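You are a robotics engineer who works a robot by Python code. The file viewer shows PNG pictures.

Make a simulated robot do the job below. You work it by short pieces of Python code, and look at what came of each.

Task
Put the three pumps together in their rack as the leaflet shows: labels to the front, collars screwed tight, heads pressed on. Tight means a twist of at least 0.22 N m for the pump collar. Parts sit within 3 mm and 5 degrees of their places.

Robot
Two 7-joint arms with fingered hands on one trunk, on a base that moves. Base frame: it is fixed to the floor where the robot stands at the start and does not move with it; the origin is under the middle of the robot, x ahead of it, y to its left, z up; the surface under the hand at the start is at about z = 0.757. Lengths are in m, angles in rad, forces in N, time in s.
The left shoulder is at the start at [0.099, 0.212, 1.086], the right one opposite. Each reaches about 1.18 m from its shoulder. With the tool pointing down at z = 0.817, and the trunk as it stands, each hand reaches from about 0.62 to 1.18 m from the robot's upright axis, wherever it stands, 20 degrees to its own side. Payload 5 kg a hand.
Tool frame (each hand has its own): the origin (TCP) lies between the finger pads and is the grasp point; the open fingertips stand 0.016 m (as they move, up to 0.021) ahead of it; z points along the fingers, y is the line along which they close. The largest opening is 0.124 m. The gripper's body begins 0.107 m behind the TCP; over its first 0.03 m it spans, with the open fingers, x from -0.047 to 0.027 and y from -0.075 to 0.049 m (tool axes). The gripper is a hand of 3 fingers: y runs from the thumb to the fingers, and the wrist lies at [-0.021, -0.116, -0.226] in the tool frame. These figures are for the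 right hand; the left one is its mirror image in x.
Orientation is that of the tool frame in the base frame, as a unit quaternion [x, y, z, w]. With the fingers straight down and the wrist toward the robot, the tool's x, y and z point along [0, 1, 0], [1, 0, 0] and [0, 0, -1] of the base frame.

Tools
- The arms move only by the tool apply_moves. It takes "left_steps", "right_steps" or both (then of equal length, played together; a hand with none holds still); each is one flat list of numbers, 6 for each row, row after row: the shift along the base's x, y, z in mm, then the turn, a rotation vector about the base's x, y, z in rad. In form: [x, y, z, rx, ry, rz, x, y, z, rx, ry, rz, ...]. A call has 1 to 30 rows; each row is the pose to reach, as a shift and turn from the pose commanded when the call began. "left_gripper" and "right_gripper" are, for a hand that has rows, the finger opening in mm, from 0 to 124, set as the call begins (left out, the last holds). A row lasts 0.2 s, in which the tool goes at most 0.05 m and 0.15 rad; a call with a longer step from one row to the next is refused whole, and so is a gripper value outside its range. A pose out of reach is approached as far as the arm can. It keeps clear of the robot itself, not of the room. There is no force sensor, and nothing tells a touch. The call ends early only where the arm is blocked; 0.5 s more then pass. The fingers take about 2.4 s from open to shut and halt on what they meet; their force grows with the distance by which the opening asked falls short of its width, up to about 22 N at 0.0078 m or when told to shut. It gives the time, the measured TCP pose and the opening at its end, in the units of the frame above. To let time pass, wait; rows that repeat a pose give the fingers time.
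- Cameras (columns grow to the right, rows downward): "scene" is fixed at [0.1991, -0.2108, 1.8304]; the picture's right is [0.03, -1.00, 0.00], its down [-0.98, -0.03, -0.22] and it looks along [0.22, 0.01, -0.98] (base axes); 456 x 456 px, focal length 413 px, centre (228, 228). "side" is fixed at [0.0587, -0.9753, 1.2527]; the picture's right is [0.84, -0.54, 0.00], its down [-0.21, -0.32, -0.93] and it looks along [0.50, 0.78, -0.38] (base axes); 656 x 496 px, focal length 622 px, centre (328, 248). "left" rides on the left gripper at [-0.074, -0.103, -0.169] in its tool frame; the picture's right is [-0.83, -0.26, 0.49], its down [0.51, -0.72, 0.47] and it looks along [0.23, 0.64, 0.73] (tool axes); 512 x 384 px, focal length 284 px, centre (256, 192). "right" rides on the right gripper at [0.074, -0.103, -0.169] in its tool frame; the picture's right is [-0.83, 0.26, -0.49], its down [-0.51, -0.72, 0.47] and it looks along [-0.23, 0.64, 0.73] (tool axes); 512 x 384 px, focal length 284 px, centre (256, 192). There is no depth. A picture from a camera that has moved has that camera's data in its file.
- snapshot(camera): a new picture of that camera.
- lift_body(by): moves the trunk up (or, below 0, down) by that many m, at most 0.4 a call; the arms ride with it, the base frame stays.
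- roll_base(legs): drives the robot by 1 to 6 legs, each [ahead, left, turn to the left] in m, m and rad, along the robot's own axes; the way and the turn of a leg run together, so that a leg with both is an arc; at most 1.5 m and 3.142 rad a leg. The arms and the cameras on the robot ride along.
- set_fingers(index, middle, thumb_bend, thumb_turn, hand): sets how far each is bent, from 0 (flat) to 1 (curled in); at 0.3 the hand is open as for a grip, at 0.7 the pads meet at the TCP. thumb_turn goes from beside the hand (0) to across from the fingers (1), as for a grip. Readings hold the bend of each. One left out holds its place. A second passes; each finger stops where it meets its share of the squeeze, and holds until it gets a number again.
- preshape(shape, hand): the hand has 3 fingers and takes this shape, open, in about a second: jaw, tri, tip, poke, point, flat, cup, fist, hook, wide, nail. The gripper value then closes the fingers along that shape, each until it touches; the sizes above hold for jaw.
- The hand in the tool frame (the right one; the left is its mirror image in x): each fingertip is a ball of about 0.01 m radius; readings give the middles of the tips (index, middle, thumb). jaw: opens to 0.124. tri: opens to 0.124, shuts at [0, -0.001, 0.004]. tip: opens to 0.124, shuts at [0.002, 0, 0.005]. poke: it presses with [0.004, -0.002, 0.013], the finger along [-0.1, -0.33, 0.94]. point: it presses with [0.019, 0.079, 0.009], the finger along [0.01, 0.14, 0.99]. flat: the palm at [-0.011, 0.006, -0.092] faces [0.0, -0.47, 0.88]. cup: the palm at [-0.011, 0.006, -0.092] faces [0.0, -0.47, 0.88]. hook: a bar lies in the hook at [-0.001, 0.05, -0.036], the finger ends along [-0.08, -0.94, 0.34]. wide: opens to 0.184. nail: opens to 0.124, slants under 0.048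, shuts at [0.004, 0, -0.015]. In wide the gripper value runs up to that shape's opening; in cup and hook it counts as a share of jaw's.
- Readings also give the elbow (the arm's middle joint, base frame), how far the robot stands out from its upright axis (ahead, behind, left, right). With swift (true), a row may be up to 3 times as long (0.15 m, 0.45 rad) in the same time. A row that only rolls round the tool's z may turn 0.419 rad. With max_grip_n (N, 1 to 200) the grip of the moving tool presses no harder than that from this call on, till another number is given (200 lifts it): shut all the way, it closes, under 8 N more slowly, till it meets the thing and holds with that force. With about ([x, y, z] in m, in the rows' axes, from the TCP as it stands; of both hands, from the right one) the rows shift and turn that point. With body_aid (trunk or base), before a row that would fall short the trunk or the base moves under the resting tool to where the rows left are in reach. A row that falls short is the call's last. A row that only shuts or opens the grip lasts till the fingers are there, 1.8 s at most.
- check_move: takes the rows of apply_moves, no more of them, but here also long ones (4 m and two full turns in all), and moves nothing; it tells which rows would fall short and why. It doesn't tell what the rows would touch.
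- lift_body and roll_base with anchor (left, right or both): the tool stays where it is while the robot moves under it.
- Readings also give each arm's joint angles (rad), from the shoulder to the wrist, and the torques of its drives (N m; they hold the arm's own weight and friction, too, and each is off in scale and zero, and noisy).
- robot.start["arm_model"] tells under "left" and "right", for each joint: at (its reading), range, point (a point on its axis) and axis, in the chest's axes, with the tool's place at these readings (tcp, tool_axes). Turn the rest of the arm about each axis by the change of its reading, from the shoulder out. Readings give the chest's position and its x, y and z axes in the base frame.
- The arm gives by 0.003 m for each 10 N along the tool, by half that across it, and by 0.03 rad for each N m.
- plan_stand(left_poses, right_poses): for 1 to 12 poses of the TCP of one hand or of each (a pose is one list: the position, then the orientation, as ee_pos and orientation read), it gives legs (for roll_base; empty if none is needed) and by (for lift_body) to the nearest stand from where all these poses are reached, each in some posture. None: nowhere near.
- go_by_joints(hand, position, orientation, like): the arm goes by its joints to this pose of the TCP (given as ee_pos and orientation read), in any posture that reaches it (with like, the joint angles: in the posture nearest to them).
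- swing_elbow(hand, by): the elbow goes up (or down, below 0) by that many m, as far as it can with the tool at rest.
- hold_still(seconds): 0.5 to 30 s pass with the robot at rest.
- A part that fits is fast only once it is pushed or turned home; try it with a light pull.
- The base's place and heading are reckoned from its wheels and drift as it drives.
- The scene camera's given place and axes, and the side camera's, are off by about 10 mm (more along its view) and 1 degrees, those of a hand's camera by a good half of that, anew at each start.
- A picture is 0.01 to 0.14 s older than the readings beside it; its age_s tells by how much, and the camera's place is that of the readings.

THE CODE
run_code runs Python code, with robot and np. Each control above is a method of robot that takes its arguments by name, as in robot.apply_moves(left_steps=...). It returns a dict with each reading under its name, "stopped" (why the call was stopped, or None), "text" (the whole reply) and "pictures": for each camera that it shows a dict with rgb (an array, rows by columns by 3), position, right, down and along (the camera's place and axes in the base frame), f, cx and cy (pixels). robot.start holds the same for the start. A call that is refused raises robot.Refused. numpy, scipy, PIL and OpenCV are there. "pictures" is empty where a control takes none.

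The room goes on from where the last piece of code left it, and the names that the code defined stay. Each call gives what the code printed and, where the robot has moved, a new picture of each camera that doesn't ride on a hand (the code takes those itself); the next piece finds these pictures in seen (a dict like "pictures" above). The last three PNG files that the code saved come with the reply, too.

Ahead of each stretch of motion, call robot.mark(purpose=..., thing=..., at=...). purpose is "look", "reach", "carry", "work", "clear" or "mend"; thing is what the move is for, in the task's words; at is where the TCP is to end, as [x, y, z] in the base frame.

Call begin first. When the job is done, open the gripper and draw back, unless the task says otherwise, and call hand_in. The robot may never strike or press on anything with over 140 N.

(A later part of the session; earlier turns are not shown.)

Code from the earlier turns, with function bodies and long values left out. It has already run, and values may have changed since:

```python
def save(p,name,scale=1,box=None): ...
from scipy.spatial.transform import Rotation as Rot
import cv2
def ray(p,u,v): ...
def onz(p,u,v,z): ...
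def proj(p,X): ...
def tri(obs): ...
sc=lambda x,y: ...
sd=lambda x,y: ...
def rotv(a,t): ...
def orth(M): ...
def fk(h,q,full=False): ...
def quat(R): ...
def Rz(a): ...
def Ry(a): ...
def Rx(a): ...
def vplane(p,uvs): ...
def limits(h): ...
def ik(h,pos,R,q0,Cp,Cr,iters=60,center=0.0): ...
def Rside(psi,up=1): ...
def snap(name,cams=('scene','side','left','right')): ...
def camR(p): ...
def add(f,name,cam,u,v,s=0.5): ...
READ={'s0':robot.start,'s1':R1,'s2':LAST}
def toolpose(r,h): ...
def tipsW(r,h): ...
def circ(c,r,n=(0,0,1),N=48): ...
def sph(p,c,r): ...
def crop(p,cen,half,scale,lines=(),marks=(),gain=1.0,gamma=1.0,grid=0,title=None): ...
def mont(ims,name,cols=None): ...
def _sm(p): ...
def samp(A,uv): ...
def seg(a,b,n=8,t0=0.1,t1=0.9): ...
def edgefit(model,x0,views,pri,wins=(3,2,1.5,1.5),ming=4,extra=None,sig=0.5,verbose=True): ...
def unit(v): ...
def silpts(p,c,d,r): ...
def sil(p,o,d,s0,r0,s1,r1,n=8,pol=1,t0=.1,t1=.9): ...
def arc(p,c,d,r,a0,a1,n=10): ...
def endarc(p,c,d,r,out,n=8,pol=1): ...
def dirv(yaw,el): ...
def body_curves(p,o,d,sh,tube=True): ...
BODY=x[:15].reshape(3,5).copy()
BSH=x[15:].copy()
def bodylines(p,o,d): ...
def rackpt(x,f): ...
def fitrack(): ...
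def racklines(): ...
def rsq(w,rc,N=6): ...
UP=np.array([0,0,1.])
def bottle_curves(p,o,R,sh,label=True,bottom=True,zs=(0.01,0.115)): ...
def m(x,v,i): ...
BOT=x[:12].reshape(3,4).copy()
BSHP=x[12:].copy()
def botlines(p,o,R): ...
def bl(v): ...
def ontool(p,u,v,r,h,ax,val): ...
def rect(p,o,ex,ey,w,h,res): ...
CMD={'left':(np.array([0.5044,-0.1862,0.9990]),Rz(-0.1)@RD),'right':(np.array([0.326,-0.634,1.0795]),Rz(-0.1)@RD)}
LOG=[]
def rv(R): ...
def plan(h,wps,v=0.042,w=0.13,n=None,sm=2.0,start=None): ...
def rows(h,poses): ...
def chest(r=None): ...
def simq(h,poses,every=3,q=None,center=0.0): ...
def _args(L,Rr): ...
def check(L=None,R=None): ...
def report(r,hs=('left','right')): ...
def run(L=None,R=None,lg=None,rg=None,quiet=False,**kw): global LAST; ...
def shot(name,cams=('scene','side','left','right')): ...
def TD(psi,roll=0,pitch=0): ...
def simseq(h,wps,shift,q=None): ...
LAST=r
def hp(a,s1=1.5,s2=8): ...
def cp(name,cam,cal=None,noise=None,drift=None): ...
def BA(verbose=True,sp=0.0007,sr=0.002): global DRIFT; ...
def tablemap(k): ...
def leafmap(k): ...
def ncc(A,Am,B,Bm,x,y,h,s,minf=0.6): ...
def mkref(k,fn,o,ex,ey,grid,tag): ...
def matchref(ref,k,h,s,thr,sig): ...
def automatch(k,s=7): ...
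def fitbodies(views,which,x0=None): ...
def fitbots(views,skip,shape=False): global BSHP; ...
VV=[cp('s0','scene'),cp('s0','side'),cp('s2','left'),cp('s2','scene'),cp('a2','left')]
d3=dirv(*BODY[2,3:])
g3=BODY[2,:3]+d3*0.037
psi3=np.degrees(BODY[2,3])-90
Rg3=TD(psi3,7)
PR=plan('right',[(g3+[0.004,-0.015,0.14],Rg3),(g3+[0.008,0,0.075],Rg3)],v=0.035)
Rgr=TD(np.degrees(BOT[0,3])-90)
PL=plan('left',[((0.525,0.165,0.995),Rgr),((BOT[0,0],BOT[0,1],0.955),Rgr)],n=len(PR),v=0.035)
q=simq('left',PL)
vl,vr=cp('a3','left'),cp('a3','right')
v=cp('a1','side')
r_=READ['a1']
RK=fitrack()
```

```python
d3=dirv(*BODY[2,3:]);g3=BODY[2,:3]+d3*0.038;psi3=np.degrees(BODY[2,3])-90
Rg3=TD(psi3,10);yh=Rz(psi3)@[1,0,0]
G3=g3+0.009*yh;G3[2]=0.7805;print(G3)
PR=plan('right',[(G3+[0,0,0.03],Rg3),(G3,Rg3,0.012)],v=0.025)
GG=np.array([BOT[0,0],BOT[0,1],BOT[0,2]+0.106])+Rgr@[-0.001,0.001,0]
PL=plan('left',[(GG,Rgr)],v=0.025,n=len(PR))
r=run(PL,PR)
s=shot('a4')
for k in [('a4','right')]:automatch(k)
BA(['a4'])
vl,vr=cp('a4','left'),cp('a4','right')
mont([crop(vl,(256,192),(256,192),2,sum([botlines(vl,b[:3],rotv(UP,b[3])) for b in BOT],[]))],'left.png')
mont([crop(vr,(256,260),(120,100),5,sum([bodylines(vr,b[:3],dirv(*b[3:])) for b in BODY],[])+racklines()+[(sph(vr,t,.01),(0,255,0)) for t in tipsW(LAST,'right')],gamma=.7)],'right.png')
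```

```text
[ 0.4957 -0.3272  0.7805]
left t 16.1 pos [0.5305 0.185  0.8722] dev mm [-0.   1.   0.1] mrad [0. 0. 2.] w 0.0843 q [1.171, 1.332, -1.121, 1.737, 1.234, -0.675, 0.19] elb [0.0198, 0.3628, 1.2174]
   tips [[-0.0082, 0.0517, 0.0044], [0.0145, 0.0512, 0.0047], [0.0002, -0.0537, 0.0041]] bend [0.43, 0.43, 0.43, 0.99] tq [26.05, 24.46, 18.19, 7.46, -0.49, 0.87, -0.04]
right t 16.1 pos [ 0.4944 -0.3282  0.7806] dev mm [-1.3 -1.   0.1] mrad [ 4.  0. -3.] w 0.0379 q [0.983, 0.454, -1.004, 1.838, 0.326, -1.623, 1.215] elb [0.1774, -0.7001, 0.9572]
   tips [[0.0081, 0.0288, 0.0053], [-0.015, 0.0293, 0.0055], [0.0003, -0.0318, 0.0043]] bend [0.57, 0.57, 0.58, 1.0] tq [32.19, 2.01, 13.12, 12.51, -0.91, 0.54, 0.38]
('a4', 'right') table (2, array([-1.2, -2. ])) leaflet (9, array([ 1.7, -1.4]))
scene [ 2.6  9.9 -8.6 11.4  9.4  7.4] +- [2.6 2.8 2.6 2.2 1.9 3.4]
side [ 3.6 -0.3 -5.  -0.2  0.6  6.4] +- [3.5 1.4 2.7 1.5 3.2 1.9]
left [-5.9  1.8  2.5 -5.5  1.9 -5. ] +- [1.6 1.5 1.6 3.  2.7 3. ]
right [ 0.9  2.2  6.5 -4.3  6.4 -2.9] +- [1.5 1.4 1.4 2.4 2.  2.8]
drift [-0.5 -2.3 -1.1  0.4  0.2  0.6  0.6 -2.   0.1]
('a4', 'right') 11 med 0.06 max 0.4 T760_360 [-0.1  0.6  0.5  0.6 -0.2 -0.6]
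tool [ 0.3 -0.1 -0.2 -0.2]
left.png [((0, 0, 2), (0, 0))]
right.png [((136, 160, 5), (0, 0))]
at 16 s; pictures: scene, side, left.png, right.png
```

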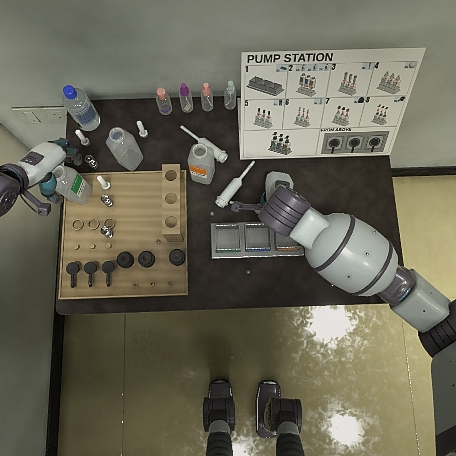

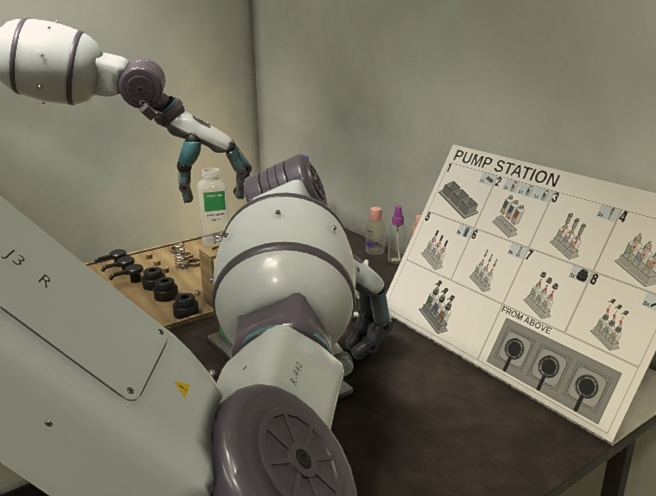

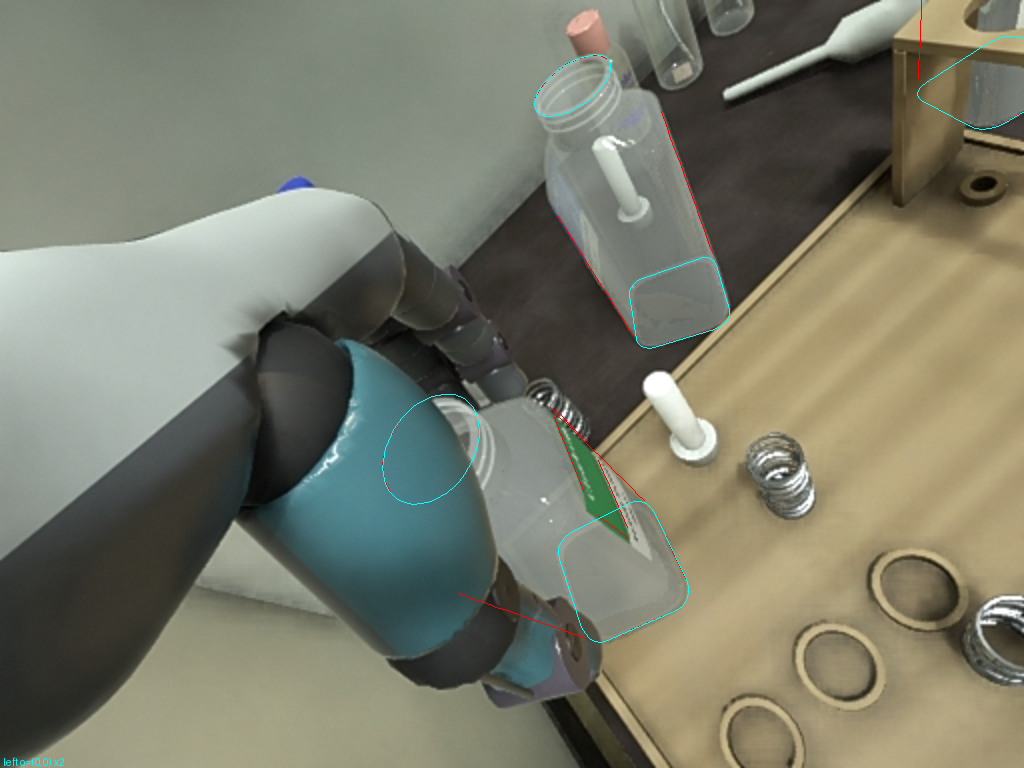

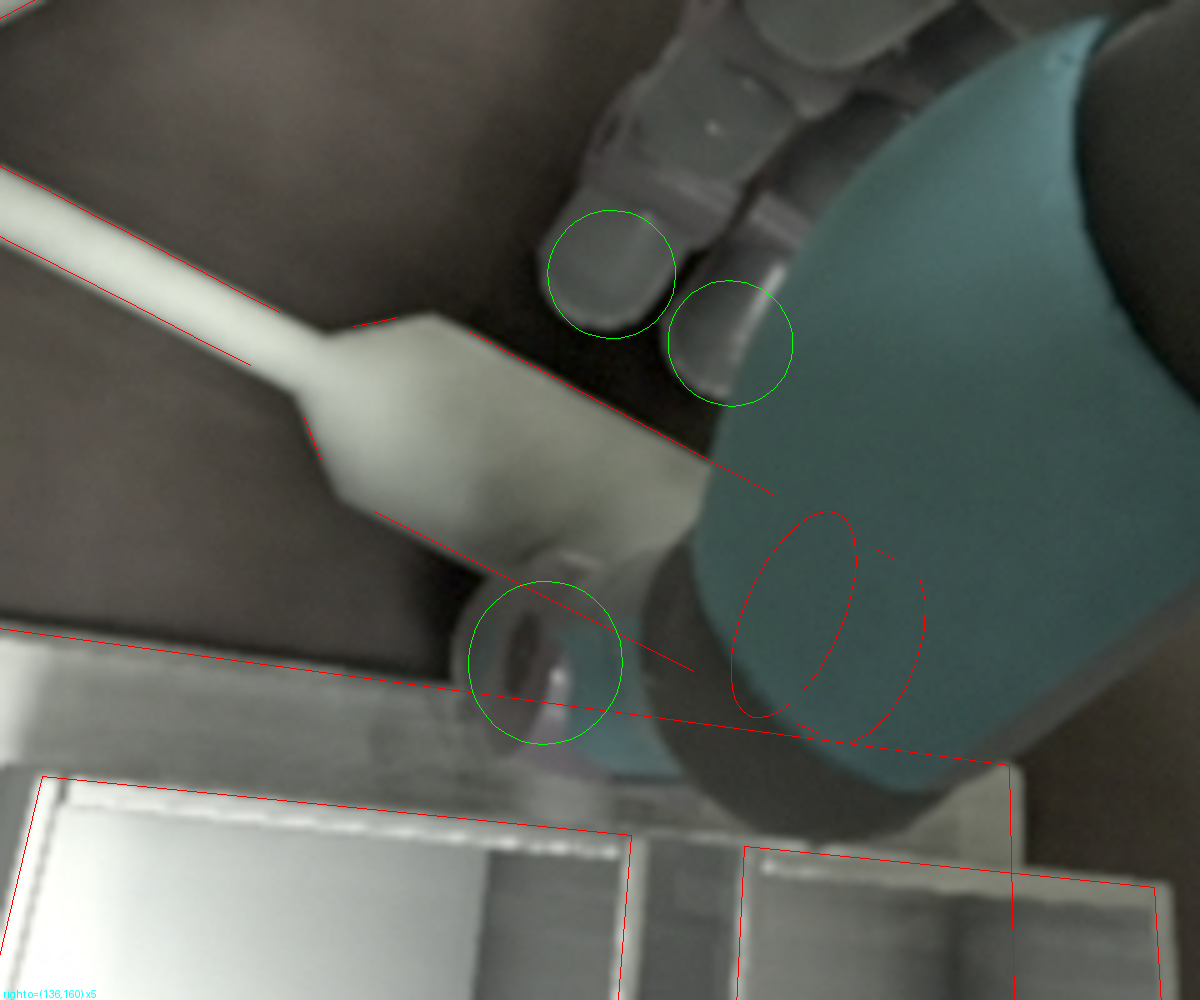

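```python
r=run([CMD['left']],[CMD['right']],lg=0,rg=0,max_grip_n=10)
s=shot('a5')
automatch(('a5','right'))
vl,vr=cp('a5','left'),cp('a5','right')
mont([crop(vl,(290,260),(100,90),5,sum([botlines(vl,b[:3],rotv(UP,b[3])) for b in BOT[:1]],[]))],'left.png')
mont([crop(vr,(236,260),(120,100),5,sum([bodylines(vr,b[:3],dirv(*b[3:])) for b in BODY],[])+racklines()+[(sph(vr,t,.01),(0,255,0)) for t in tipsW(LAST,'right')],gamma=.7)],'right.png')
```

```text
left t 17.9 pos [0.5303 0.1849 0.8722] dev mm [-0.2  0.9  0.1] mrad [4. 1. 2.] w 0.0525 q [1.171, 1.333, -1.121, 1.738, 1.234, -0.675, 0.19] elb [0.0198, 0.3628, 1.2174]
   tips [[-0.0078, 0.0339, 0.0054], [0.0149, 0.0339, 0.0043], [-0.0002, -0.04, 0.0041]] bend [0.54, 0.54, 0.52, 1.0] tq [26.57, 23.74, 17.34, 7.46, -0.36, 1.05, -0.13]
right t 17.9 pos [ 0.4943 -0.3284  0.7809] dev mm [-1.4 -1.2  0.4] mrad [ 3.  2. -3.] w 0.0201 q [0.983, 0.456, -1.004, 1.84, 0.326, -1.623, 1.215] elb [0.1747, -0.6965, 0.9599]
   tips [[0.0094, 0.0191, 0.0046], [-0.0157, 0.0213, 0.004], [-0.0004, -0.0203, 0.0041]] bend [0.64, 0.62, 0.63, 1.0] tq [31.77, 1.35, 13.33, 12.42, -0.72, 0.44, 0.47]
('a5', 'right') table (2, array([-0.4, -1.4])) leaflet (10, array([ 2. , -1.7]))
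left.png [((190, 170, 5), (0, 0))]
right.png [((116, 160, 5), (0, 0))]
at 18 s; pictures: scene, side, left.png, right.png
```

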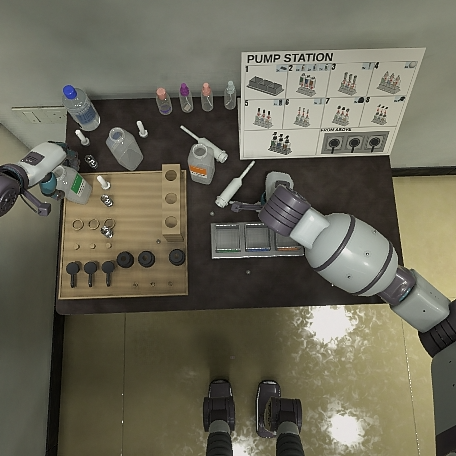

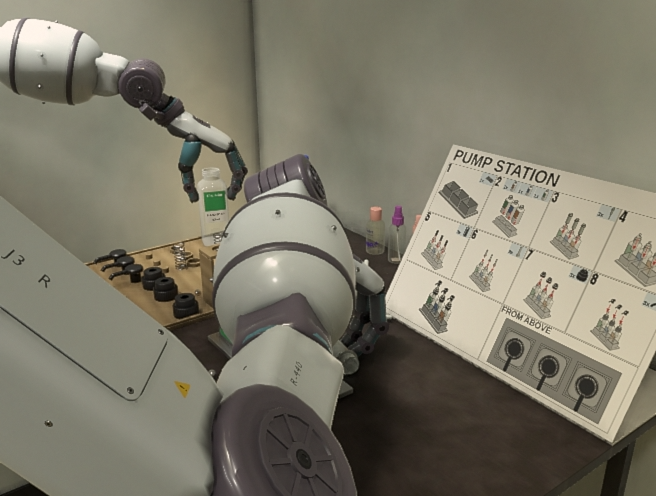

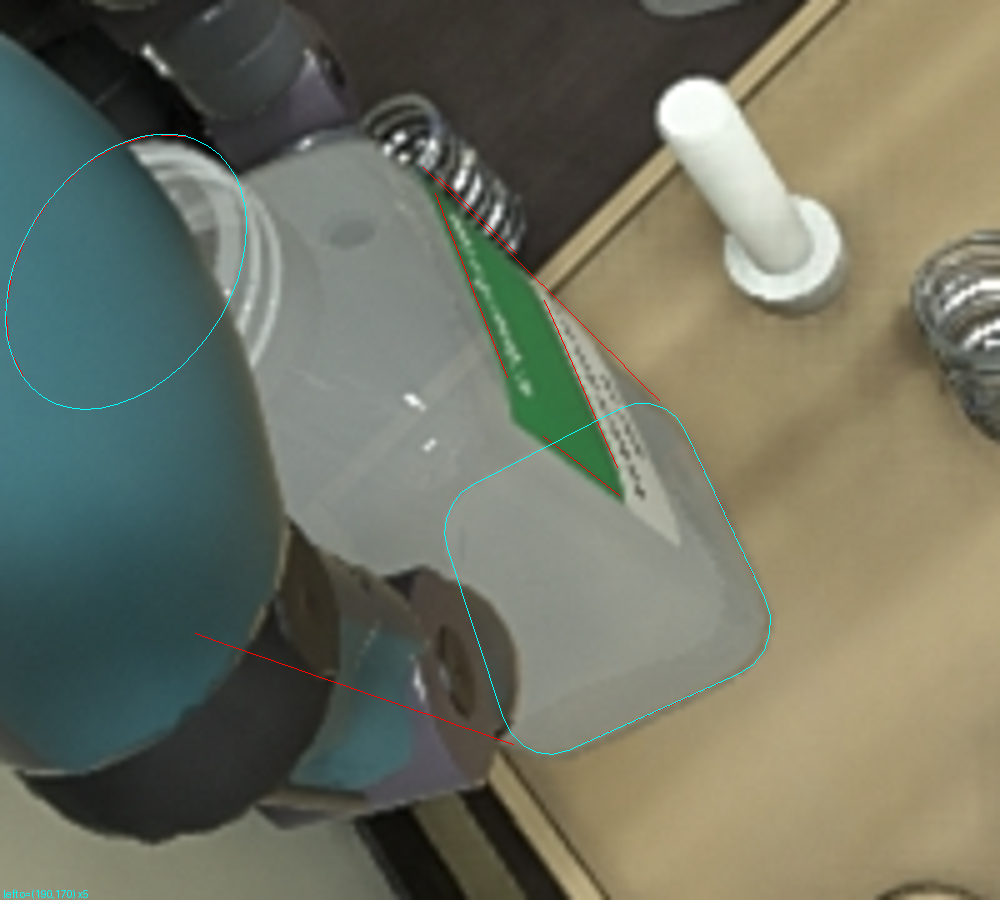

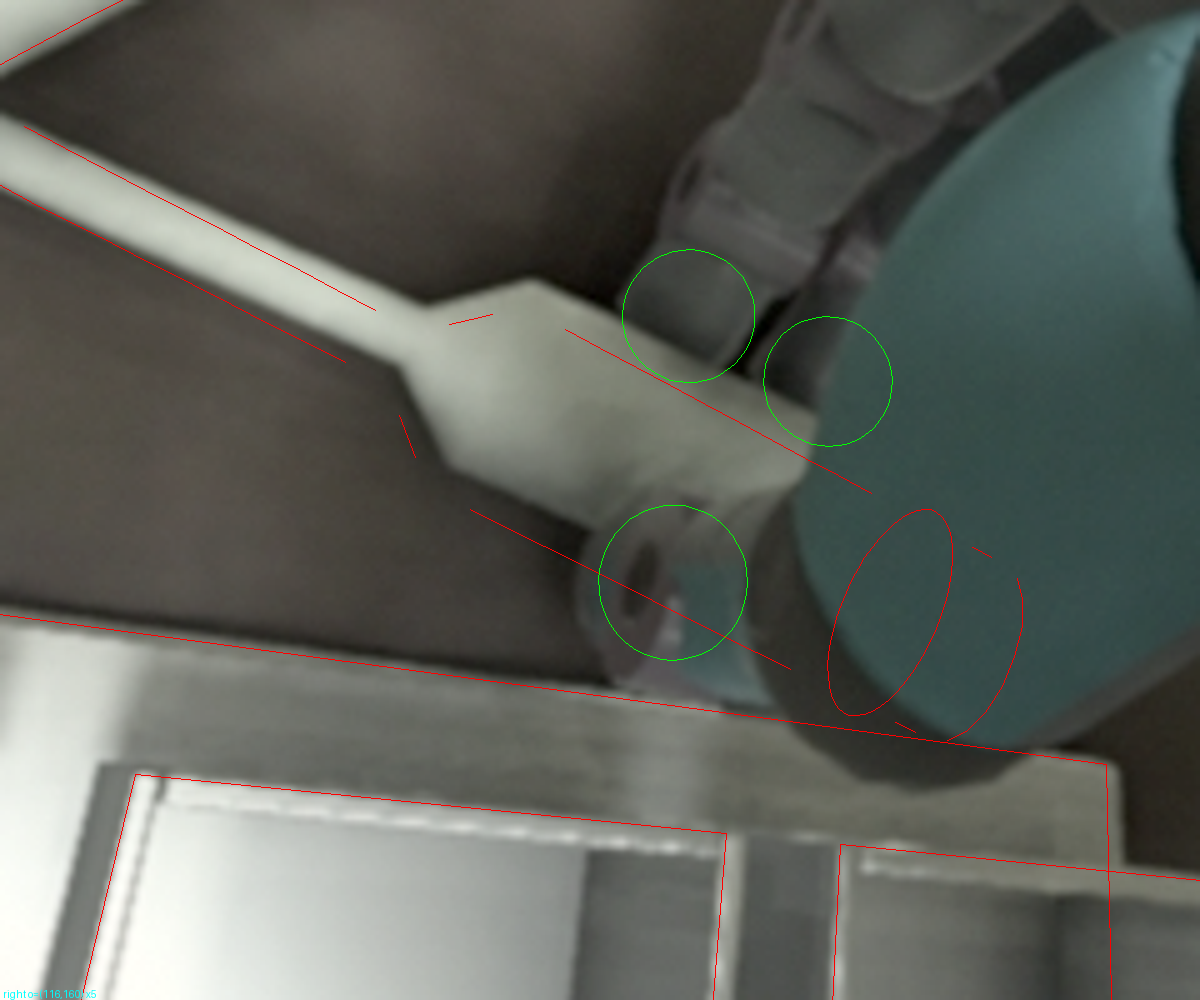

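```python
BA(['a5'])
vr=cp('a5','right');vs=cp('a5','side');vc=cp('a5','scene')
def m(x,v,i):
    o=x[:3];d=dirv(*x[3:5]);top,rb,Lb,Lc,rt,Lt=BSH
    if i==0:return sil(v,o,d,0.05,rb,Lb,rb,6)+sil(v,o,d,Lb,rb,Lc,rt,4,t0=.25,t1=.75)+sil(v,o,d,Lc,rt,Lt,rt,14)+[endarc(v,o+d*Lt,d,rt*0.8,1,4)]
    return [(arc(v,o-d*top,d,rb,-180,180,24),0)]
x0=BODY[2]+[0.008,-0.002,0,0.04,0]
x,s,T=edgefit(m,x0,[vr,vs],[.004,.004,.004,.05,.05],wins=(5,3,2,1.5),ming=6);print(x,s)
P_,R_=toolpose(LAST,'right');o=R_.T@(x[:3]-P_);d=R_.T@dirv(*x[3:]);print('in tool',o,d,'at x=0',o-d*o[0]/d[0])
for t in LAST['right_fingertips']:
    w=np.array(t)-o;print(t,np.linalg.norm(w-d*(w@d)),w@d)
mont([crop(vr,(190,240),(110,70),4,bodylines(vr,x[:3],dirv(*x[3:])),gamma=.7),crop(vs,(360,345),(35,35),8,bodylines(vs,x[:3],dirv(*x[3:]))+[(sph(vs,t,.009),(0,255,0)) for t in tipsW(LAST,'right')],gamma=.6)],'a.png')
```

```text
scene [ 2.3 10.  -9.  11.5  9.6  8. ] +- [2.6 2.8 2.5 2.2 1.9 3.4]
side [ 3.  -0.4 -5.5 -0.4  1.3  6.6] +- [3.5 1.3 2.5 1.5 3.1 1.9]
left [-5.9  1.9  2.4 -5.1  1.9 -4.8] +- [1.6 1.5 1.6 2.9 2.7 3. ]
right [ 0.8  2.3  6.2 -4.4  6.7 -2.6] +- [1.5 1.4 1.3 2.3 1.9 2.8]
drift [-0.4 -2.4 -1.3  0.4  0.2  0.4  0.6 -2.  -0.1]
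('a5', 'right') 12 med 0.08 max 0.5 T760_360 [-0.1  0.4  0.3  0.5 -0.1 -0.5]
tool [ 0.3 -0.1 -0.3 -0.3]
fit [(52, 52, 0.09), (19, 24, 0.27)]
[ 0.4867 -0.3635  0.7742  1.4098 -0.0349] [0.0002 0.0001 0.0003 0.0025 0.0058]
in tool [-0.0359  0.0018  0.0064] [ 0.9968 -0.0634  0.049 ] at x=0 [ 0.     -0.0005  0.0081]
[0.0094, 0.0191, 0.0046] 0.020538160436931022 0.04399877601870163
[-0.0157, 0.0213, 0.004] 0.021020160117747533 0.01881054627212218
[-0.0004, -0.0203, 0.0041] 0.020194787973638828 0.036705728477009356
a.png [((80, 170, 4), (0, 0)), ((325, 310, 8), (880, 0))]
at 18 s; pictures: a.png
```

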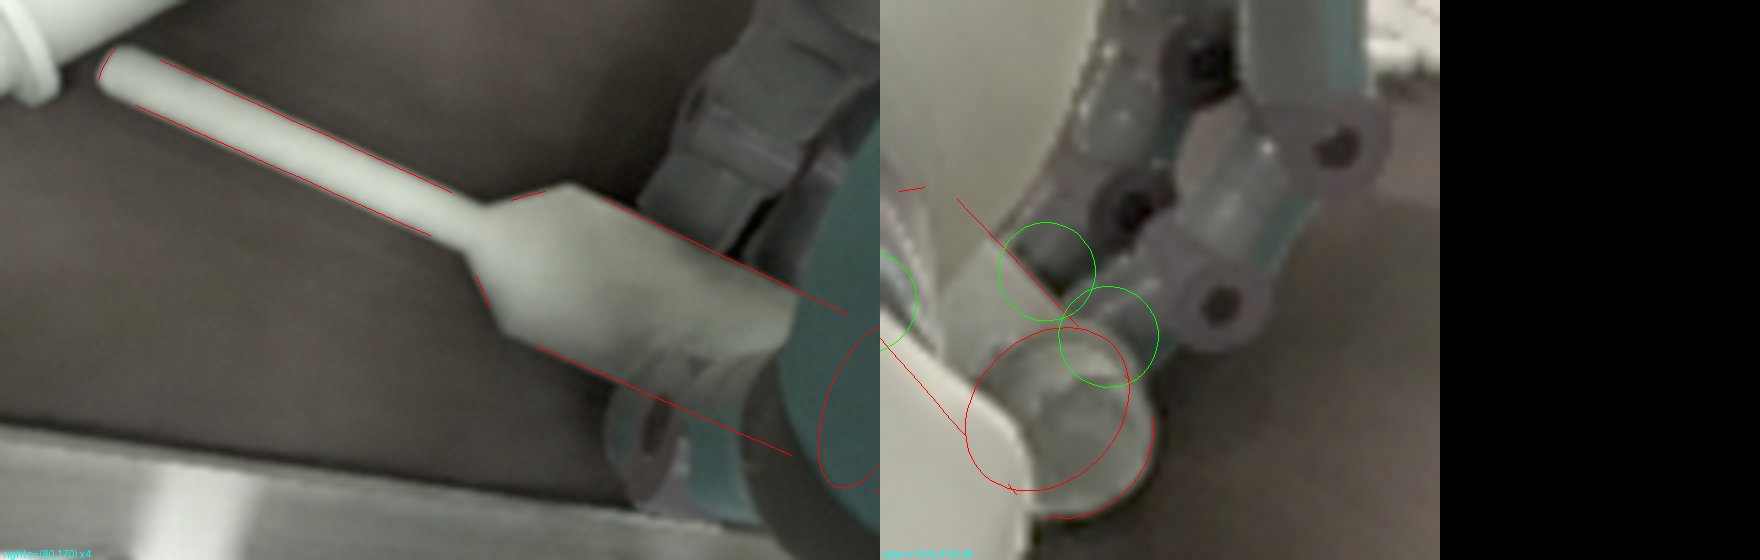

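```python
INH3=(o.copy(),d.copy())
def armcaps(h,q):
    C,Cr_=chest();p,R,P,A=fk(h,q,True);P=C+P@Cr_.T;A=A@Cr_.T;p=C+Cr_@p;R=Cr_@R
    e=P[2]+A[2]*((P[3]-P[2])@A[2]);f=P[4]+A[4]*((P[3]-P[4])@A[4])
    return [(P[1],e,0.075),(P[3]-0.03*A[3],P[3]+0.03*A[3],0.06),(f,P[4],0.05),(P[4]+(P[5]-P[4])*0.33,P[4]+(P[5]-P[4])*0.5,0.085),(P[5],P[6],0.055),(P[6],p+R@[0,0,-0.08],0.04)]
def occl(h,q,X,cam='side'):
    c=cp('s0',cam)['position'];out=9
    for a,b,rr in armcaps(h,q):
        S=seg(a,b,12,0,1);d=unit(X-c);w=S-c;t=w@d;dist=np.linalg.norm(w-t[:,None]*d,axis=1)-rr;dist[t<0]=9;out=min(out,dist.min())
    return round(out,3)
lift3=CMD['right'][0]+[0.012,-0.005,0.10]
for phi in[-30,-10,10,30]:
  for tp in[(0.48,-0.66,0.92),(0.45,-0.72,0.90)]:
    ps=plan('right',[(lift3,None,0.025),(tp,Rside(phi,-1))]);q=simq('right',ps,0)
    C,Cr_=chest();print(phi,tp,len(ps),np.round(q,2),np.round(ik('right',*ps[-1],q,C,Cr_)[3],2),[occl('right',q,np.array(X)) for X in[(0.38,-0.40,0.77),(0.38,-0.19,0.8),(0.41,-0.3,0.95)]])
```

```text
-30 (0.48, -0.66, 0.92) 22 [ 1.18  1.27 -1.68  2.14 -1.05 -1.04  0.62] [ 0.03 -0.96  1.18] [np.float64(-0.034), np.float64(-0.018), np.float64(-0.013)]
-30 (0.45, -0.72, 0.9) 22 [ 1.07  1.37 -1.63  2.1  -1.19 -1.02  0.78] [-0.02 -0.97  1.2 ] [np.float64(0.001), np.float64(0.001), np.float64(0.048)]
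-10 (0.48, -0.66, 0.92) 24 [ 1.04  1.38 -1.5   2.04 -1.56 -0.7   1.09] [-0.02 -0.98  1.21] [np.float64(-0.008), np.float64(0.026), np.float64(0.041)]
-10 (0.45, -0.72, 0.9) 24 [ 0.94  1.45 -1.47  1.98 -1.75 -0.77  1.29] [-0.05 -0.98  1.23] [np.float64(0.021), np.float64(0.047), np.float64(0.051)]
10 (0.48, -0.66, 0.92) 25 [ 0.96  1.4  -1.35  1.87 -2.37 -0.67  1.87] [-0.03 -0.98  1.22] [np.float64(0.015), np.float64(0.04), np.float64(0.042)]
10 (0.45, -0.72, 0.9) 25 [ 0.86  1.46 -1.31  1.8  -2.43 -0.81  1.93] [-0.05 -0.98  1.23] [np.float64(0.04), np.float64(0.048), np.float64(0.05)]
30 (0.48, -0.66, 0.92) 27 [ 1.13  1.35 -1.44  1.66 -2.86 -0.96  2.35] [ 0.   -0.97  1.21] [np.float64(-0.014), np.float64(-0.015), np.float64(-0.014)]
30 (0.45, -0.72, 0.9) 27 [ 1.01  1.39 -1.37  1.57 -2.86 -1.1   2.33] [-0.01 -0.98  1.22] [np.float64(0.037), np.float64(0.042), np.float64(0.046)]
at 18 s; pictures: none, as the robot has not moved
```

```python
rng=np.random.default_rng(0)
def allsol(h,p,R,n=40,near=None):
    C,Cr_=chest();lo,hi=limits(h);out=[]
    for k in range(n):
        s=rng.uniform(lo,hi);s[:4]=[rng.uniform(0,1.8),rng.uniform(0,1.4),rng.uniform(-1.6,0.2),2.0]
        q,e,m_,el=ik(h,p,R,s,C,Cr_,40)
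        if e<1e-3 and m_>0.1:out.append((q,m_,el))
    out.sort(key=lambda t:t[2][2]);return out
XS=[np.array(X) for X in[(0.38,-0.40,0.77),(0.38,-0.19,0.8),(0.41,-0.3,0.95)]]
for phi,tp in[(-25,(0.46,-0.68,0.92)),(0,(0.46,-0.68,0.92)),(-10,(0.4155,-0.371,0.97)),(15,(0.4155,-0.371,0.97))]:
    print(phi,tp)
    for q,m_,el in allsol('right',np.array(tp),Rside(phi,-1),30):
        if el[2]<1.1:print('  ',np.round(q,2),round(m_,2),np.round(el,2),min(occl('right',q,X) for X in XS))
```

```text
-25 (0.46, -0.68, 0.92)
   [ 0.01  0.25  0.27  2.14  1.2  -0.4  -2.4 ] 0.38 [-0.23 -0.64  0.86] -0.006
   [-0.01  0.3   0.24  2.14 -1.97  0.34  0.8 ] 0.38 [-0.23 -0.66  0.87] -0.006
   [-0.05  0.54  0.1   2.14 -2.54  0.13  1.5 ] 0.32 [-0.23 -0.76  0.92] -0.006
   [-0.05  0.55  0.1   2.14  0.54 -0.12 -1.57] 0.38 [-0.23 -0.76  0.92] -0.006
   [-0.06  0.63  0.05  2.14 -0.21 -0.11 -0.77] 0.38 [-0.22 -0.8   0.94] -0.006
   [-0.06  0.68  0.02  2.14  2.56  0.13  2.77] 0.23 [-0.22 -0.81  0.95] -0.006
   [-0.06  0.7   0.01  2.14 -0.7  -0.14 -0.24] 0.38 [-0.22 -0.82  0.96] -0.006
0 (0.46, -0.68, 0.92)
   [ 0.16  0.19  0.51  1.97  1.67 -1.07 -2.79] 0.21 [-0.16 -0.62  0.84] 0.061
   [ 0.11  0.28  0.44  1.97  1.75 -0.96 -2.81] 0.19 [-0.18 -0.66  0.86] 0.061
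   [-0.    0.56  0.27  1.97 -1.11  0.66  0.2 ] 0.54 [-0.21 -0.78  0.92] 0.061
   [-0.    0.57  0.26  1.97 -1.1   0.64  0.19] 0.54 [-0.21 -0.78  0.92] 0.061
   [-0.08  0.95  0.02  1.97 -0.26  0.37 -0.48] 0.54 [-0.18 -0.9   1.04] 0.061
   [-0.08  0.98  0.    1.97 -0.15  0.37 -0.57] 0.54 [-0.18 -0.91  1.05] 0.061
-10 (0.4155, -0.371, 0.97)
   [-0.    0.07 -0.22  2.35  0.55 -0.48 -2.08] 0.16 [-0.23 -0.54  0.85] 0.001
   [ 0.02  0.15 -0.26  2.35  0.42 -0.44 -1.91] 0.16 [-0.23 -0.57  0.85] 0.001
   [-0.02 -0.04 -0.16  2.35 -2.46  0.55  0.87] 0.16 [-0.24 -0.49  0.85] 0.001
   [-0.03 -0.05 -0.16  2.35 -2.45  0.56  0.85] 0.16 [-0.24 -0.48  0.85] 0.001
   [-0.03 -0.08 -0.14  2.35  0.72 -0.58 -2.33] 0.16 [-0.25 -0.47  0.85] 0.001
   [ 0.11  0.41 -0.43  2.35 -0.15 -0.4  -1.18] 0.16 [-0.18 -0.69  0.86] 0.001
   [ 0.14  0.46 -0.47  2.35 -0.26 -0.41 -1.04] 0.16 [-0.16 -0.71  0.87] 0.001
   [ 0.2   0.55 -0.55  2.35  2.69  0.45  2.35] 0.16 [-0.14 -0.75  0.89] 0.001
   [ 0.22  0.58 -0.58  2.35 -0.51 -0.47 -0.71] 0.16 [-0.13 -0.76  0.89] 0.001
   [ 0.22  0.58 -0.58  2.35 -0.51 -0.47 -0.71] 0.16 [-0.13 -0.76  0.89] 0.001
   [ 0.25  0.61 -0.62  2.35 -0.58 -0.49 -0.62] 0.16 [-0.11 -0.77  0.9 ] 0.001
   [ 0.31  0.68 -0.7   2.36  2.47  0.55  2.67] 0.16 [-0.09 -0.8   0.92] 0.001
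   [ 0.39  0.74 -0.79  2.35 -0.74 -0.6  -0.36] 0.16 [-0.06 -0.82  0.93] 0.001
   [ 0.8   0.91 -1.27  2.35 -0.9  -0.86  0.  ] 0.16 [ 0.05 -0.87  1.02] 0.001
   [ 0.89  0.92 -1.37  2.35 -0.91 -0.91  0.05] 0.16 [ 0.07 -0.87  1.04] -0.006
   [ 1.04  0.93 -1.53  2.35 -0.92 -0.99  0.12] 0.16 [ 0.1  -0.88  1.06] -0.02
   [ 1.14  0.93 -1.65  2.35 -0.93 -1.04  0.17] 0.16 [ 0.12 -0.88  1.08] -0.031
15 (0.4155, -0.371, 0.97)
   [ 0.1   0.2  -0.04  2.27  1.34 -0.83 -2.55] 0.24 [-0.18 -0.61  0.84] -0.053
   [ 0.1   0.27 -0.08  2.27  1.36 -0.75 -2.53] 0.24 [-0.18 -0.64  0.85] -0.053
   [ 0.32  0.85 -0.55  2.27  1.17 -0.12 -2.06] 0.24 [-0.08 -0.86  0.97] -0.053
   [ 0.37  0.89 -0.62  2.27  0.88 -0.07 -1.75] 0.24 [-0.07 -0.87  0.99] -0.053
   [ 0.38  0.91 -0.64  2.27  0.67 -0.06 -1.54] 0.24 [-0.06 -0.88  0.99] -0.053
   [ 0.39  0.91 -0.64  2.27  0.62 -0.05 -1.49] 0.24 [-0.06 -0.88  0.99] -0.053
   [ 0.4   0.92 -0.66  2.27 -2.74  0.05  1.88] 0.12 [-0.06 -0.88  1.  ] -0.053
   [ 0.4   0.92 -0.67  2.27  0.32 -0.05 -1.18] 0.24 [-0.06 -0.88  1.  ] -0.053
   [ 0.42  0.93 -0.68  2.27  0.04 -0.04 -0.9 ] 0.24 [-0.05 -0.88  1.  ] -0.053
   [ 0.42  0.93 -0.69  2.27 -0.05 -0.04 -0.8 ] 0.24 [-0.05 -0.88  1.  ] -0.053
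   [ 0.43  0.94 -0.7   2.27 -0.26 -0.05 -0.59] 0.24 [-0.05 -0.89  1.01] -0.053
   [ 0.44  0.95 -0.71  2.27  2.75  0.05  2.69] 0.11 [-0.05 -0.89  1.01] -0.053
   [ 0.44  0.95 -0.72  2.27 -0.51 -0.05 -0.34] 0.24 [-0.05 -0.89  1.01] -0.053
   [ 0.47  0.97 -0.76  2.27 -0.84 -0.07  0.01] 0.24 [-0.04 -0.89  1.02] -0.053
   [ 0.5   0.99 -0.79  2.27 -1.03 -0.09  0.21] 0.24 [-0.03 -0.9   1.03] -0.053
   [ 0.52  0.99 -0.81  2.27  2.05  0.1  -2.86] 0.14 [-0.03 -0.9   1.03] -0.053
   [ 0.61  1.03 -0.93  2.27  1.88  0.16 -2.67] 0.24 [-0.01 -0.91  1.05] -0.053
at 18 s; pictures: none, as the robot has not moved
```

```python
def handmask(v,h,r):
    "True where the picture is not covered by the hand (rough capsules)"
    sx=1 if h=='right' else -1;P_,R_=toolpose(r,h);ti=np.array(r[h+'_fingertips'])
    th=ti[2];f=(0.072+th[1])/0.072
    caps=[(th,th+[0,0.009-0.03*f,-0.021],0.012),(th+[0,0.009-0.03*f,-0.021],[0,-0.05+0.003*f,-0.055],0.013),([0,-0.05,-0.06],[0,-0.042,-0.11],0.019)]
    for k in(0,1):
        t=ti[k];f=(0.072-t[1])/0.072;x=t[0]
        caps+=[(t,t+[0,0.002+0.018*f,-0.015],0.011),(t+[0,0.002+0.018*f,-0.015],[x,0.07-0.03*f,-0.042],0.012),([x,0.07-0.03*f,-0.042],[x,0.035,-0.09],0.012)]
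    caps+=[([-0.003*sx,0.03,-0.1],[-0.01*sx,-0.06,-0.15],0.028)]
    M=np.zeros(v['rgb'].shape[:2],np.uint8)
    for a,b,rr in caps:
        pts_=np.vstack([proj(v,sph(v,P_+R_@np.array(c),rr)) for c in(a,b)])
        if np.abs(pts_).max()<1e4:cv2.fillConvexPoly(M,cv2.convexHull(pts_.astype(np.int32)),1)
    return M==0
def mv(name,cam,h=None):
    v=cp(name,cam);h=h or(cam if cam in('left','right') else None)
    if h:v['mask']=handmask(v,h,READ[name])
    return v
def fitbottle(views,o,R,pri=(.003,.003,.002,.03,.03,.05),wins=(3,2,2,1.5,1.5),**kw):
    def m(x,v,i):return bottle_curves(v,o+x[:3],Rot.from_rotvec(x[3:]).as_matrix()@R,BSHP,**kw)
    x,s,T=edgefit(m,np.zeros(6),views,pri,wins=wins);print('d',np.round(x*1000,1),'+-',np.round(s*1000,1))
    return o+x[:3],Rot.from_rotvec(x[3:]).as_matrix()@R,T
V=[mv('a5','left'),mv('a5','side','left'),mv('a5','scene','left')]
o,R,T=fitbottle(V,BOT[0,:3],rotv(UP,BOT[0,3]))
P_,R_=toolpose(LAST,'left');INB=(R_.T@(o-P_),R_.T@R);print(o,INB)
mont([crop(V[0],(290,260),(70,70),5,botlines(V[0],o,R),list(T[0])),crop(V[1],(215,205),(35,50),7,botlines(V[1],o,R),list(T[1]))],'a.png')
def pocket(i):return rotv(UP,RK[2])@[0,(1-i)*RK[3],0]+[RK[0],RK[1],0]
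def toolfor(o,R,inh):
    Rt=R@inh[1].T;return o-Rt@inh[0],Rt
pg,Rg=toolfor(pocket(0)+[0,0,0.819],rotv(UP,RK[2]),INB);print(pg)
p0=CMD['left'][0]
PL=plan('left',[(p0+[0,0,0.095],None,0.03),((0.45,-0.05,1.01),TD(-62)),(pg+[0,0.01,0.075],Rg),(pg,Rg,0.03)])
p0=CMD['right'][0]
PR=plan('right',[(p0+[0.008,0,0.08],None,0.02),((0.50,-0.56,0.94),None)],n=len(PL)-2)
simq('left',PL);q1=simq('right',PR)
C,Cr_=chest();PARKR=(np.array([0.50,-0.78,0.92]),Rside(-35,-1))
q2,e,m_,el=ik('right',*PARKR,[0,0.65,0,2.0,-0.3,-0.4,-0.6],C,Cr_);print(np.round(q2,2),e,el,min(occl('right',q2,X) for X in XS))
for t in np.linspace(0,1,7):
    q=q1+(q2-q1)*t;p,R=fk('right',q);p=C+Cr_@p;R=Cr_@R;print(np.round(p,3),'tip',np.round(p+R@(INH3[0]+INH3[1]*0.145),3),'low',round(min(min(a[2],b[2])-rr for a,b,rr in armcaps('right',q)),3))
```

```text
fit [(48, 74, 0.3), (57, 74, 0.24), (52, 74, 0.37)]
d [-0.9  0.1  0.6 -6.4 -2.7  6.1] +- [0.2 0.2 0.3 2.4 3.5 4.5]
[0.529  0.1853 0.7668] (array([-0.0004, -0.0012,  0.1054]), array([[ 0.9999, -0.0039,  0.0094],
       [-0.0038, -1.    , -0.0064],
       [ 0.0094,  0.0063, -0.9999]]))
a.png [((220, 190, 5), (0, 0)), ((180, 155, 7), (700, 0))]
[ 0.4064 -0.2182  0.9244]
l 2 [0.531 0.184 0.931] [ 1.23  1.37 -1.08  1.79  1.29 -0.76  0.17] err 0.0 marg 0.73 elb [0.01 0.37 1.24]
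l 5 [0.508 0.117 0.979] [ 1.28  1.37 -1.06  1.9   1.42 -0.85 -0.01] err 0.0 marg 0.62 elb [0.01 0.37 1.24]
l 8 [0.469 0.005 1.   ] [ 1.32  1.29 -1.05  2.01  1.55 -0.95 -0.26] err 0.0 marg 0.5 elb [0.05 0.36 1.23]
l 11 [ 0.433 -0.111  1.006] [ 1.37  1.12 -1.07  2.08  1.6  -1.07 -0.41] err 0.0 marg 0.43 elb [0.11 0.33 1.19]
l 14 [ 0.407 -0.208  0.981] [ 1.38  0.93 -1.13  2.09  1.57 -1.13 -0.49] err 0.0 marg 0.43 elb [0.18 0.27 1.16]
l 17 [ 0.406 -0.218  0.924] [ 1.32  0.9  -1.18  2.05  1.5  -1.07 -0.53] err 0.0 marg 0.46 elb [0.17 0.27 1.13]
r 2 [ 0.498 -0.327  0.805] [ 1.01  0.45 -0.99  1.86  0.35 -1.66  1.21] err 0.0 marg 0.34 elb [ 0.18 -0.7   0.96]
r 5 [ 0.502 -0.33   0.849] [ 1.05  0.45 -0.96  1.9   0.39 -1.74  1.2 ] err 0.0 marg 0.27 elb [ 0.2  -0.7   0.98]
r 8 [ 0.503 -0.393  0.883] [ 1.05  0.57 -0.89  1.98  0.48 -1.74  1.15] err 0.0 marg 0.26 elb [ 0.19 -0.75  1.  ]
r 11 [ 0.501 -0.482  0.913] [ 1.03  0.73 -0.78  2.04  0.59 -1.7   1.08] err 0.0 marg 0.31 elb [ 0.15 -0.81  1.03]
r 14 [ 0.5   -0.554  0.938] [ 1.01  0.86 -0.7   2.06  0.69 -1.65  1.01] err 0.0 marg 0.36 elb [ 0.12 -0.86  1.06]
r 15 [ 0.5  -0.56  0.94] [ 1.01  0.87 -0.69  2.06  0.7  -1.64  1.  ] err 0.0 marg 0.36 elb [ 0.12 -0.86  1.06]
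[ 0.02  0.63  0.11  2.01 -0.36 -0.16 -0.58] 5.363879474233569e-07 [-0.1908 -0.7995  0.9313] 0.039
[ 0.5  -0.56  0.94] tip [ 0.515 -0.452  0.928] low 0.976
[ 0.538 -0.567  0.923] tip [ 0.534 -0.458  0.908] low 0.937
[ 0.566 -0.593  0.913] tip [ 0.549 -0.49   0.881] low 0.904
[ 0.579 -0.636  0.909] tip [ 0.558 -0.546  0.851] low 0.877
[ 0.572 -0.689  0.91 ] tip [ 0.557 -0.622  0.825] low 0.86
[ 0.545 -0.74   0.915] tip [ 0.541 -0.709  0.81 ] low 0.851
[ 0.5  -0.78  0.92] tip [ 0.507 -0.794  0.811] low 0.839
at 18 s; pictures: a.png
```

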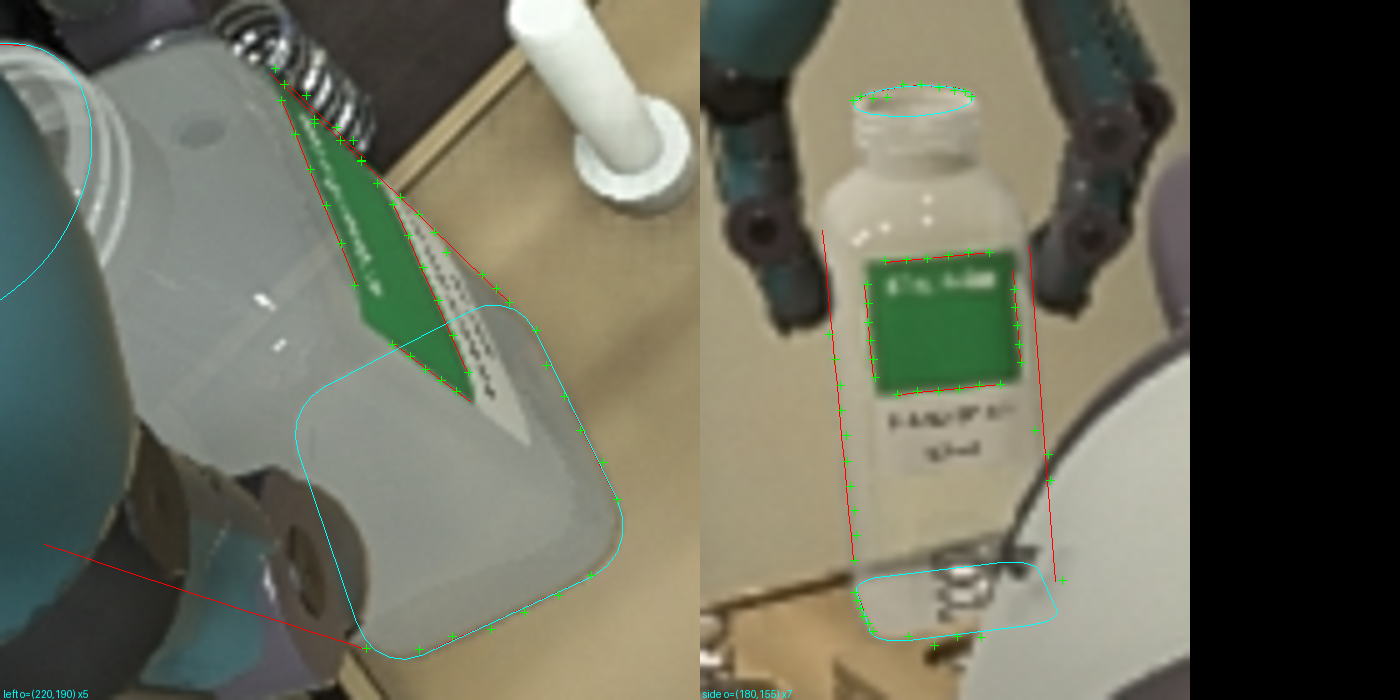

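```python
robot.mark(purpose='carry',thing='green bottle to its pocket (left hand); pump body aside (right hand)',at=[0.406,-0.218,0.872])
r=run(PL,PR)
s=shot('a6',('left','right'))
print(LAST['right_gripper_width'],LAST['left_gripper_width'])
save(s['right'],'right.png',2)
```

```text
left t 22.0 pos [ 0.405  -0.2167  0.9263] dev mm [-1.4  1.5  1.9] mrad [-1.  1.  2.] w 0.0501 q [1.316, 0.909, -1.171, 2.054, 1.497, -1.073, -0.527] elb [0.1747, 0.265, 1.1341]
   tips [[-0.0078, 0.0339, 0.0054], [0.0149, 0.0339, 0.0043], [0.0, -0.0386, 0.0037]] bend [0.54, 0.54, 0.54, 1.0] tq [32.51, 9.63, 15.4, 10.23, 0.35, 0.75, -0.12]
right t 22.0 pos [ 0.4993 -0.5603  0.9401] dev mm [-0.7 -0.3  0.1] mrad [ 3.  2. -3.] w 0.0199 q [1.016, 0.878, -0.703, 2.059, 0.709, -1.639, 1.016] elb [0.123, -0.8653, 1.0636]
   tips [[0.0094, 0.0191, 0.0046], [-0.0154, 0.0215, 0.0048], [-0.0012, -0.0227, 0.0043]] bend [0.64, 0.63, 0.64, 1.0] tq [29.49, 14.77, 16.49, 8.39, -0.8, 0.62, 0.27]
0.0199 0.0501
at 22 s; pictures: scene, side, right.png
```

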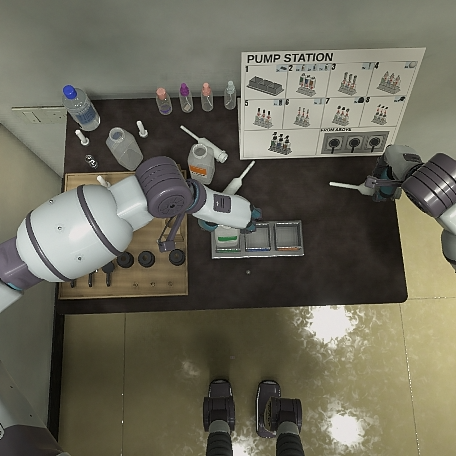

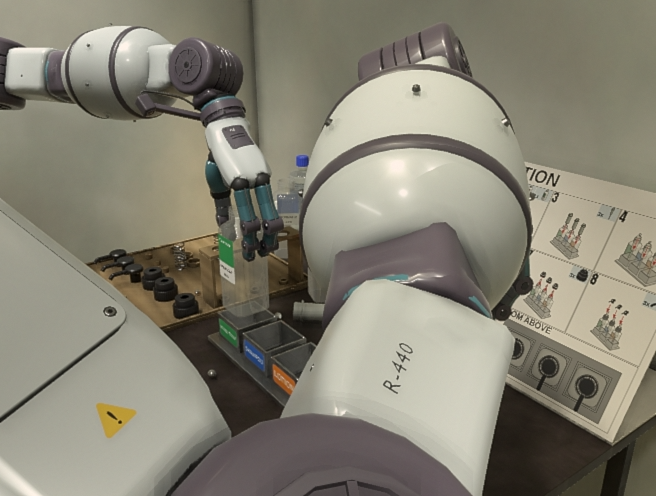

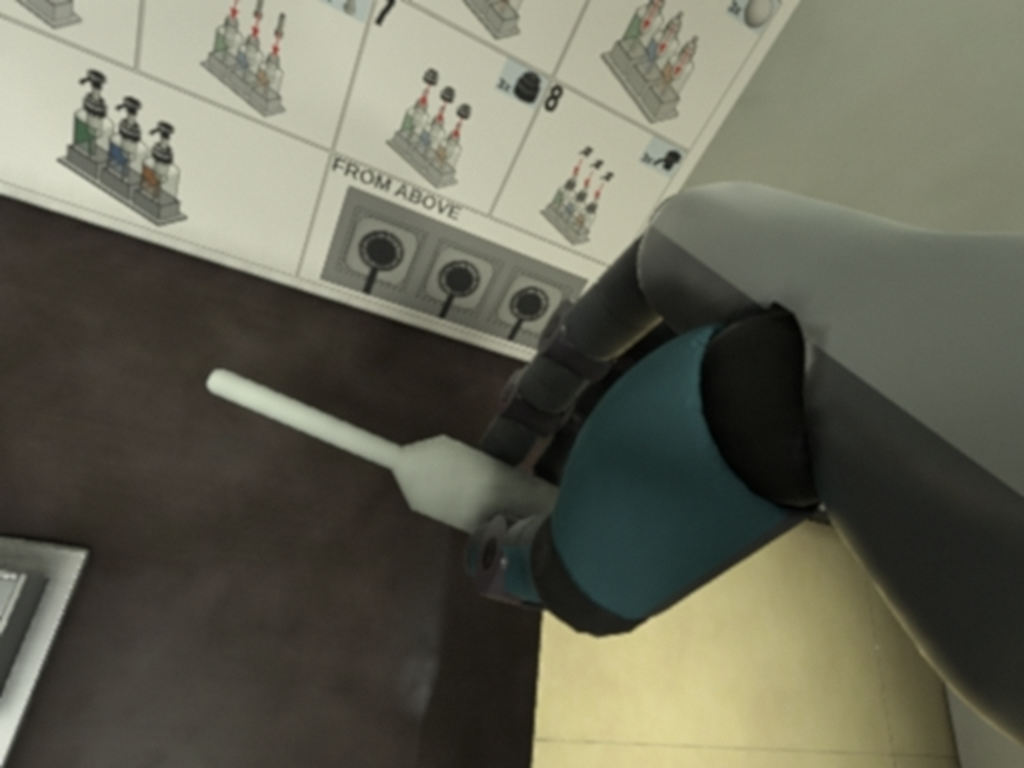

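```python
def gbj(h,pose,like):
    global LAST
    r=robot.go_by_joints(hand=h,position=[float(x) for x in pose[0]],orientation=quat(pose[1]),like=[float(x) for x in like]);LAST=r
    CMD[h]=(np.array(pose[0],float),pose[1].copy());LOG.append((r['time_s'],{h:(CMD[h],toolpose(r,h)) for h in CMD},{k:v for k,v in r.items() if k!='pictures'}));report(r,[h]);print(r['text'].split('\n')[-1]);return r
PARKR=(np.array([0.50,-0.81,0.925]),Rside(-42,-1))
C,Cr_=chest();q2,e,m_,el=ik('right',*PARKR,[0,0.65,0,2.0,-0.3,-0.4,-0.6],C,Cr_);print(np.round(q2,2),e,el,min(occl('right',q2,X) for X in XS))
robot.mark(purpose='carry',thing='pump body, turned upright to wait beside the rack',at=[float(x) for x in PARKR[0]])
gbj('right',PARKR,q2);report(LAST,['left'])
s=shot('a7')
for k in [('a6','right'),('a6','left'),('a7','left'),('a7','right')]:automatch(k)
BA(['a6','a7'])
RK=fitrack()
P_,R_=toolpose(LAST,'left');o,R=P_+R_@INB[0],R_@INB[1]
vl=cp('a7','left');vs=cp('a7','side')
mont([crop(vl,(256,192),(256,192),2,botlines(vl,o,R)+racklines())],'left.png')
mont([crop(vs,(270,320),(70,100),6,botlines(vs,o,R)+racklines(),gamma=.8)],'a.png')
```

```text
[ 0.05  0.58  0.15  2.01 -0.4  -0.25 -0.58] 1.0465282065973788e-06 [-0.1856 -0.7798  0.9151] 0.037
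right t 26.9 pos [ 0.5    -0.8101  0.9242] dev mm [ 0.  -0.1 -0.8] mrad [-4. -2. -2.] w 0.0198 q [0.052, 0.576, 0.145, 2.009, -0.403, -0.25, -0.586] elb [-0.1874, -0.7785, 0.9148]
   tips [[0.0094, 0.0191, 0.0046], [-0.0156, 0.0203, 0.0044], [0.0007, -0.0218, 0.0036]] bend [0.64, 0.64, 0.64, 1.0] tq [11.75, 20.4, 12.19, 15.15, -0.37, 1.03, 0.33]
chest axes: [[0.9362, -0.0022, -0.3514], [0.0024, 1.0, 0.0001], [0.3514, -0.0009, 0.9362]]
left t 26.9 pos [ 0.4051 -0.2171  0.9261] dev mm [-1.3  1.1  1.7] mrad [-1. -1.  2.] w 0.0501 q [1.314, 0.909, -1.173, 2.054, 1.497, -1.072, -0.527] elb [0.1747, 0.265, 1.1341]
   tips [[-0.0078, 0.0339, 0.0054], [0.0149, 0.0339, 0.0043], [0.0, -0.0386, 0.0037]] bend [0.54, 0.54, 0.54, 1.0] tq [33.14, 10.76, 16.15, 11.21, 0.34, 0.62, -0.08]
('a6', 'right') table (8, array([ 0.3, -1.8])) leaflet (33, array([ 1.8, -2.8]))
('a6', 'left') table (24, array([ 0.3, -2. ])) leaflet (1, array([ 1.2, -2.7]))
('a7', 'left') table (23, array([ 0.5, -2. ])) leaflet (0, None)
('a7', 'right') table (0, None) leaflet (19, array([ 0.8, -4.1]))
scene [ 2.5  8.5 -9.1 10.9 10.1  7.8] +- [1.7 2.3 1.4 1.9 1.6 1.7]
side [ 4.4 -0.7 -5.8 -0.7  0.9  6.9] +- [1.8 1.  1.3 1.2 1.8 1.2]
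left [-6.   0.5  3.1 -7.3  2.3 -5.3] +- [0.8 0.8 0.8 1.9 1.7 1.7]
right [ 1.4  1.5  6.8 -5.   6.3 -3.3] +- [0.6 0.8 0.7 1.5 1.3 1.5]
drift [-0.2 -2.6 -1.4  0.4  0.   0.1  0.8 -2.1 -0.4]
('a6', 'left') 25 med 0.13 max 0.4 T800_560 [-0.1 -0.1 -0.2 -0.5 -0.1 -0.1]
('a6', 'right') 41 med 0.04 max 0.5 T800_360 [ 0.1  0.5 -0.3 -0.5 -0.7 -0.4]
('a7', 'left') 23 med 0.08 max 0.3 T720_480 [-0.  -0.  -0.2 -0.9  0.1 -0.1]
('a7', 'right') 19 med 0.06 max 0.1 L325_45 [ 0.1  0.   0.1 -0.1 -0.5 -0.7]
tool [ 0.2  0.3 -0.5  0.1]
[ 0.4114 -0.2946  0.0541  0.0778  0.0315  0.806   0.0466  0.1208  0.7655] 1.4395103230431043
left.png [((0, 0, 2), (0, 0))]
a.png [((200, 220, 6), (0, 0))]
at 27 s; pictures: scene, side, left.png, a.png
```

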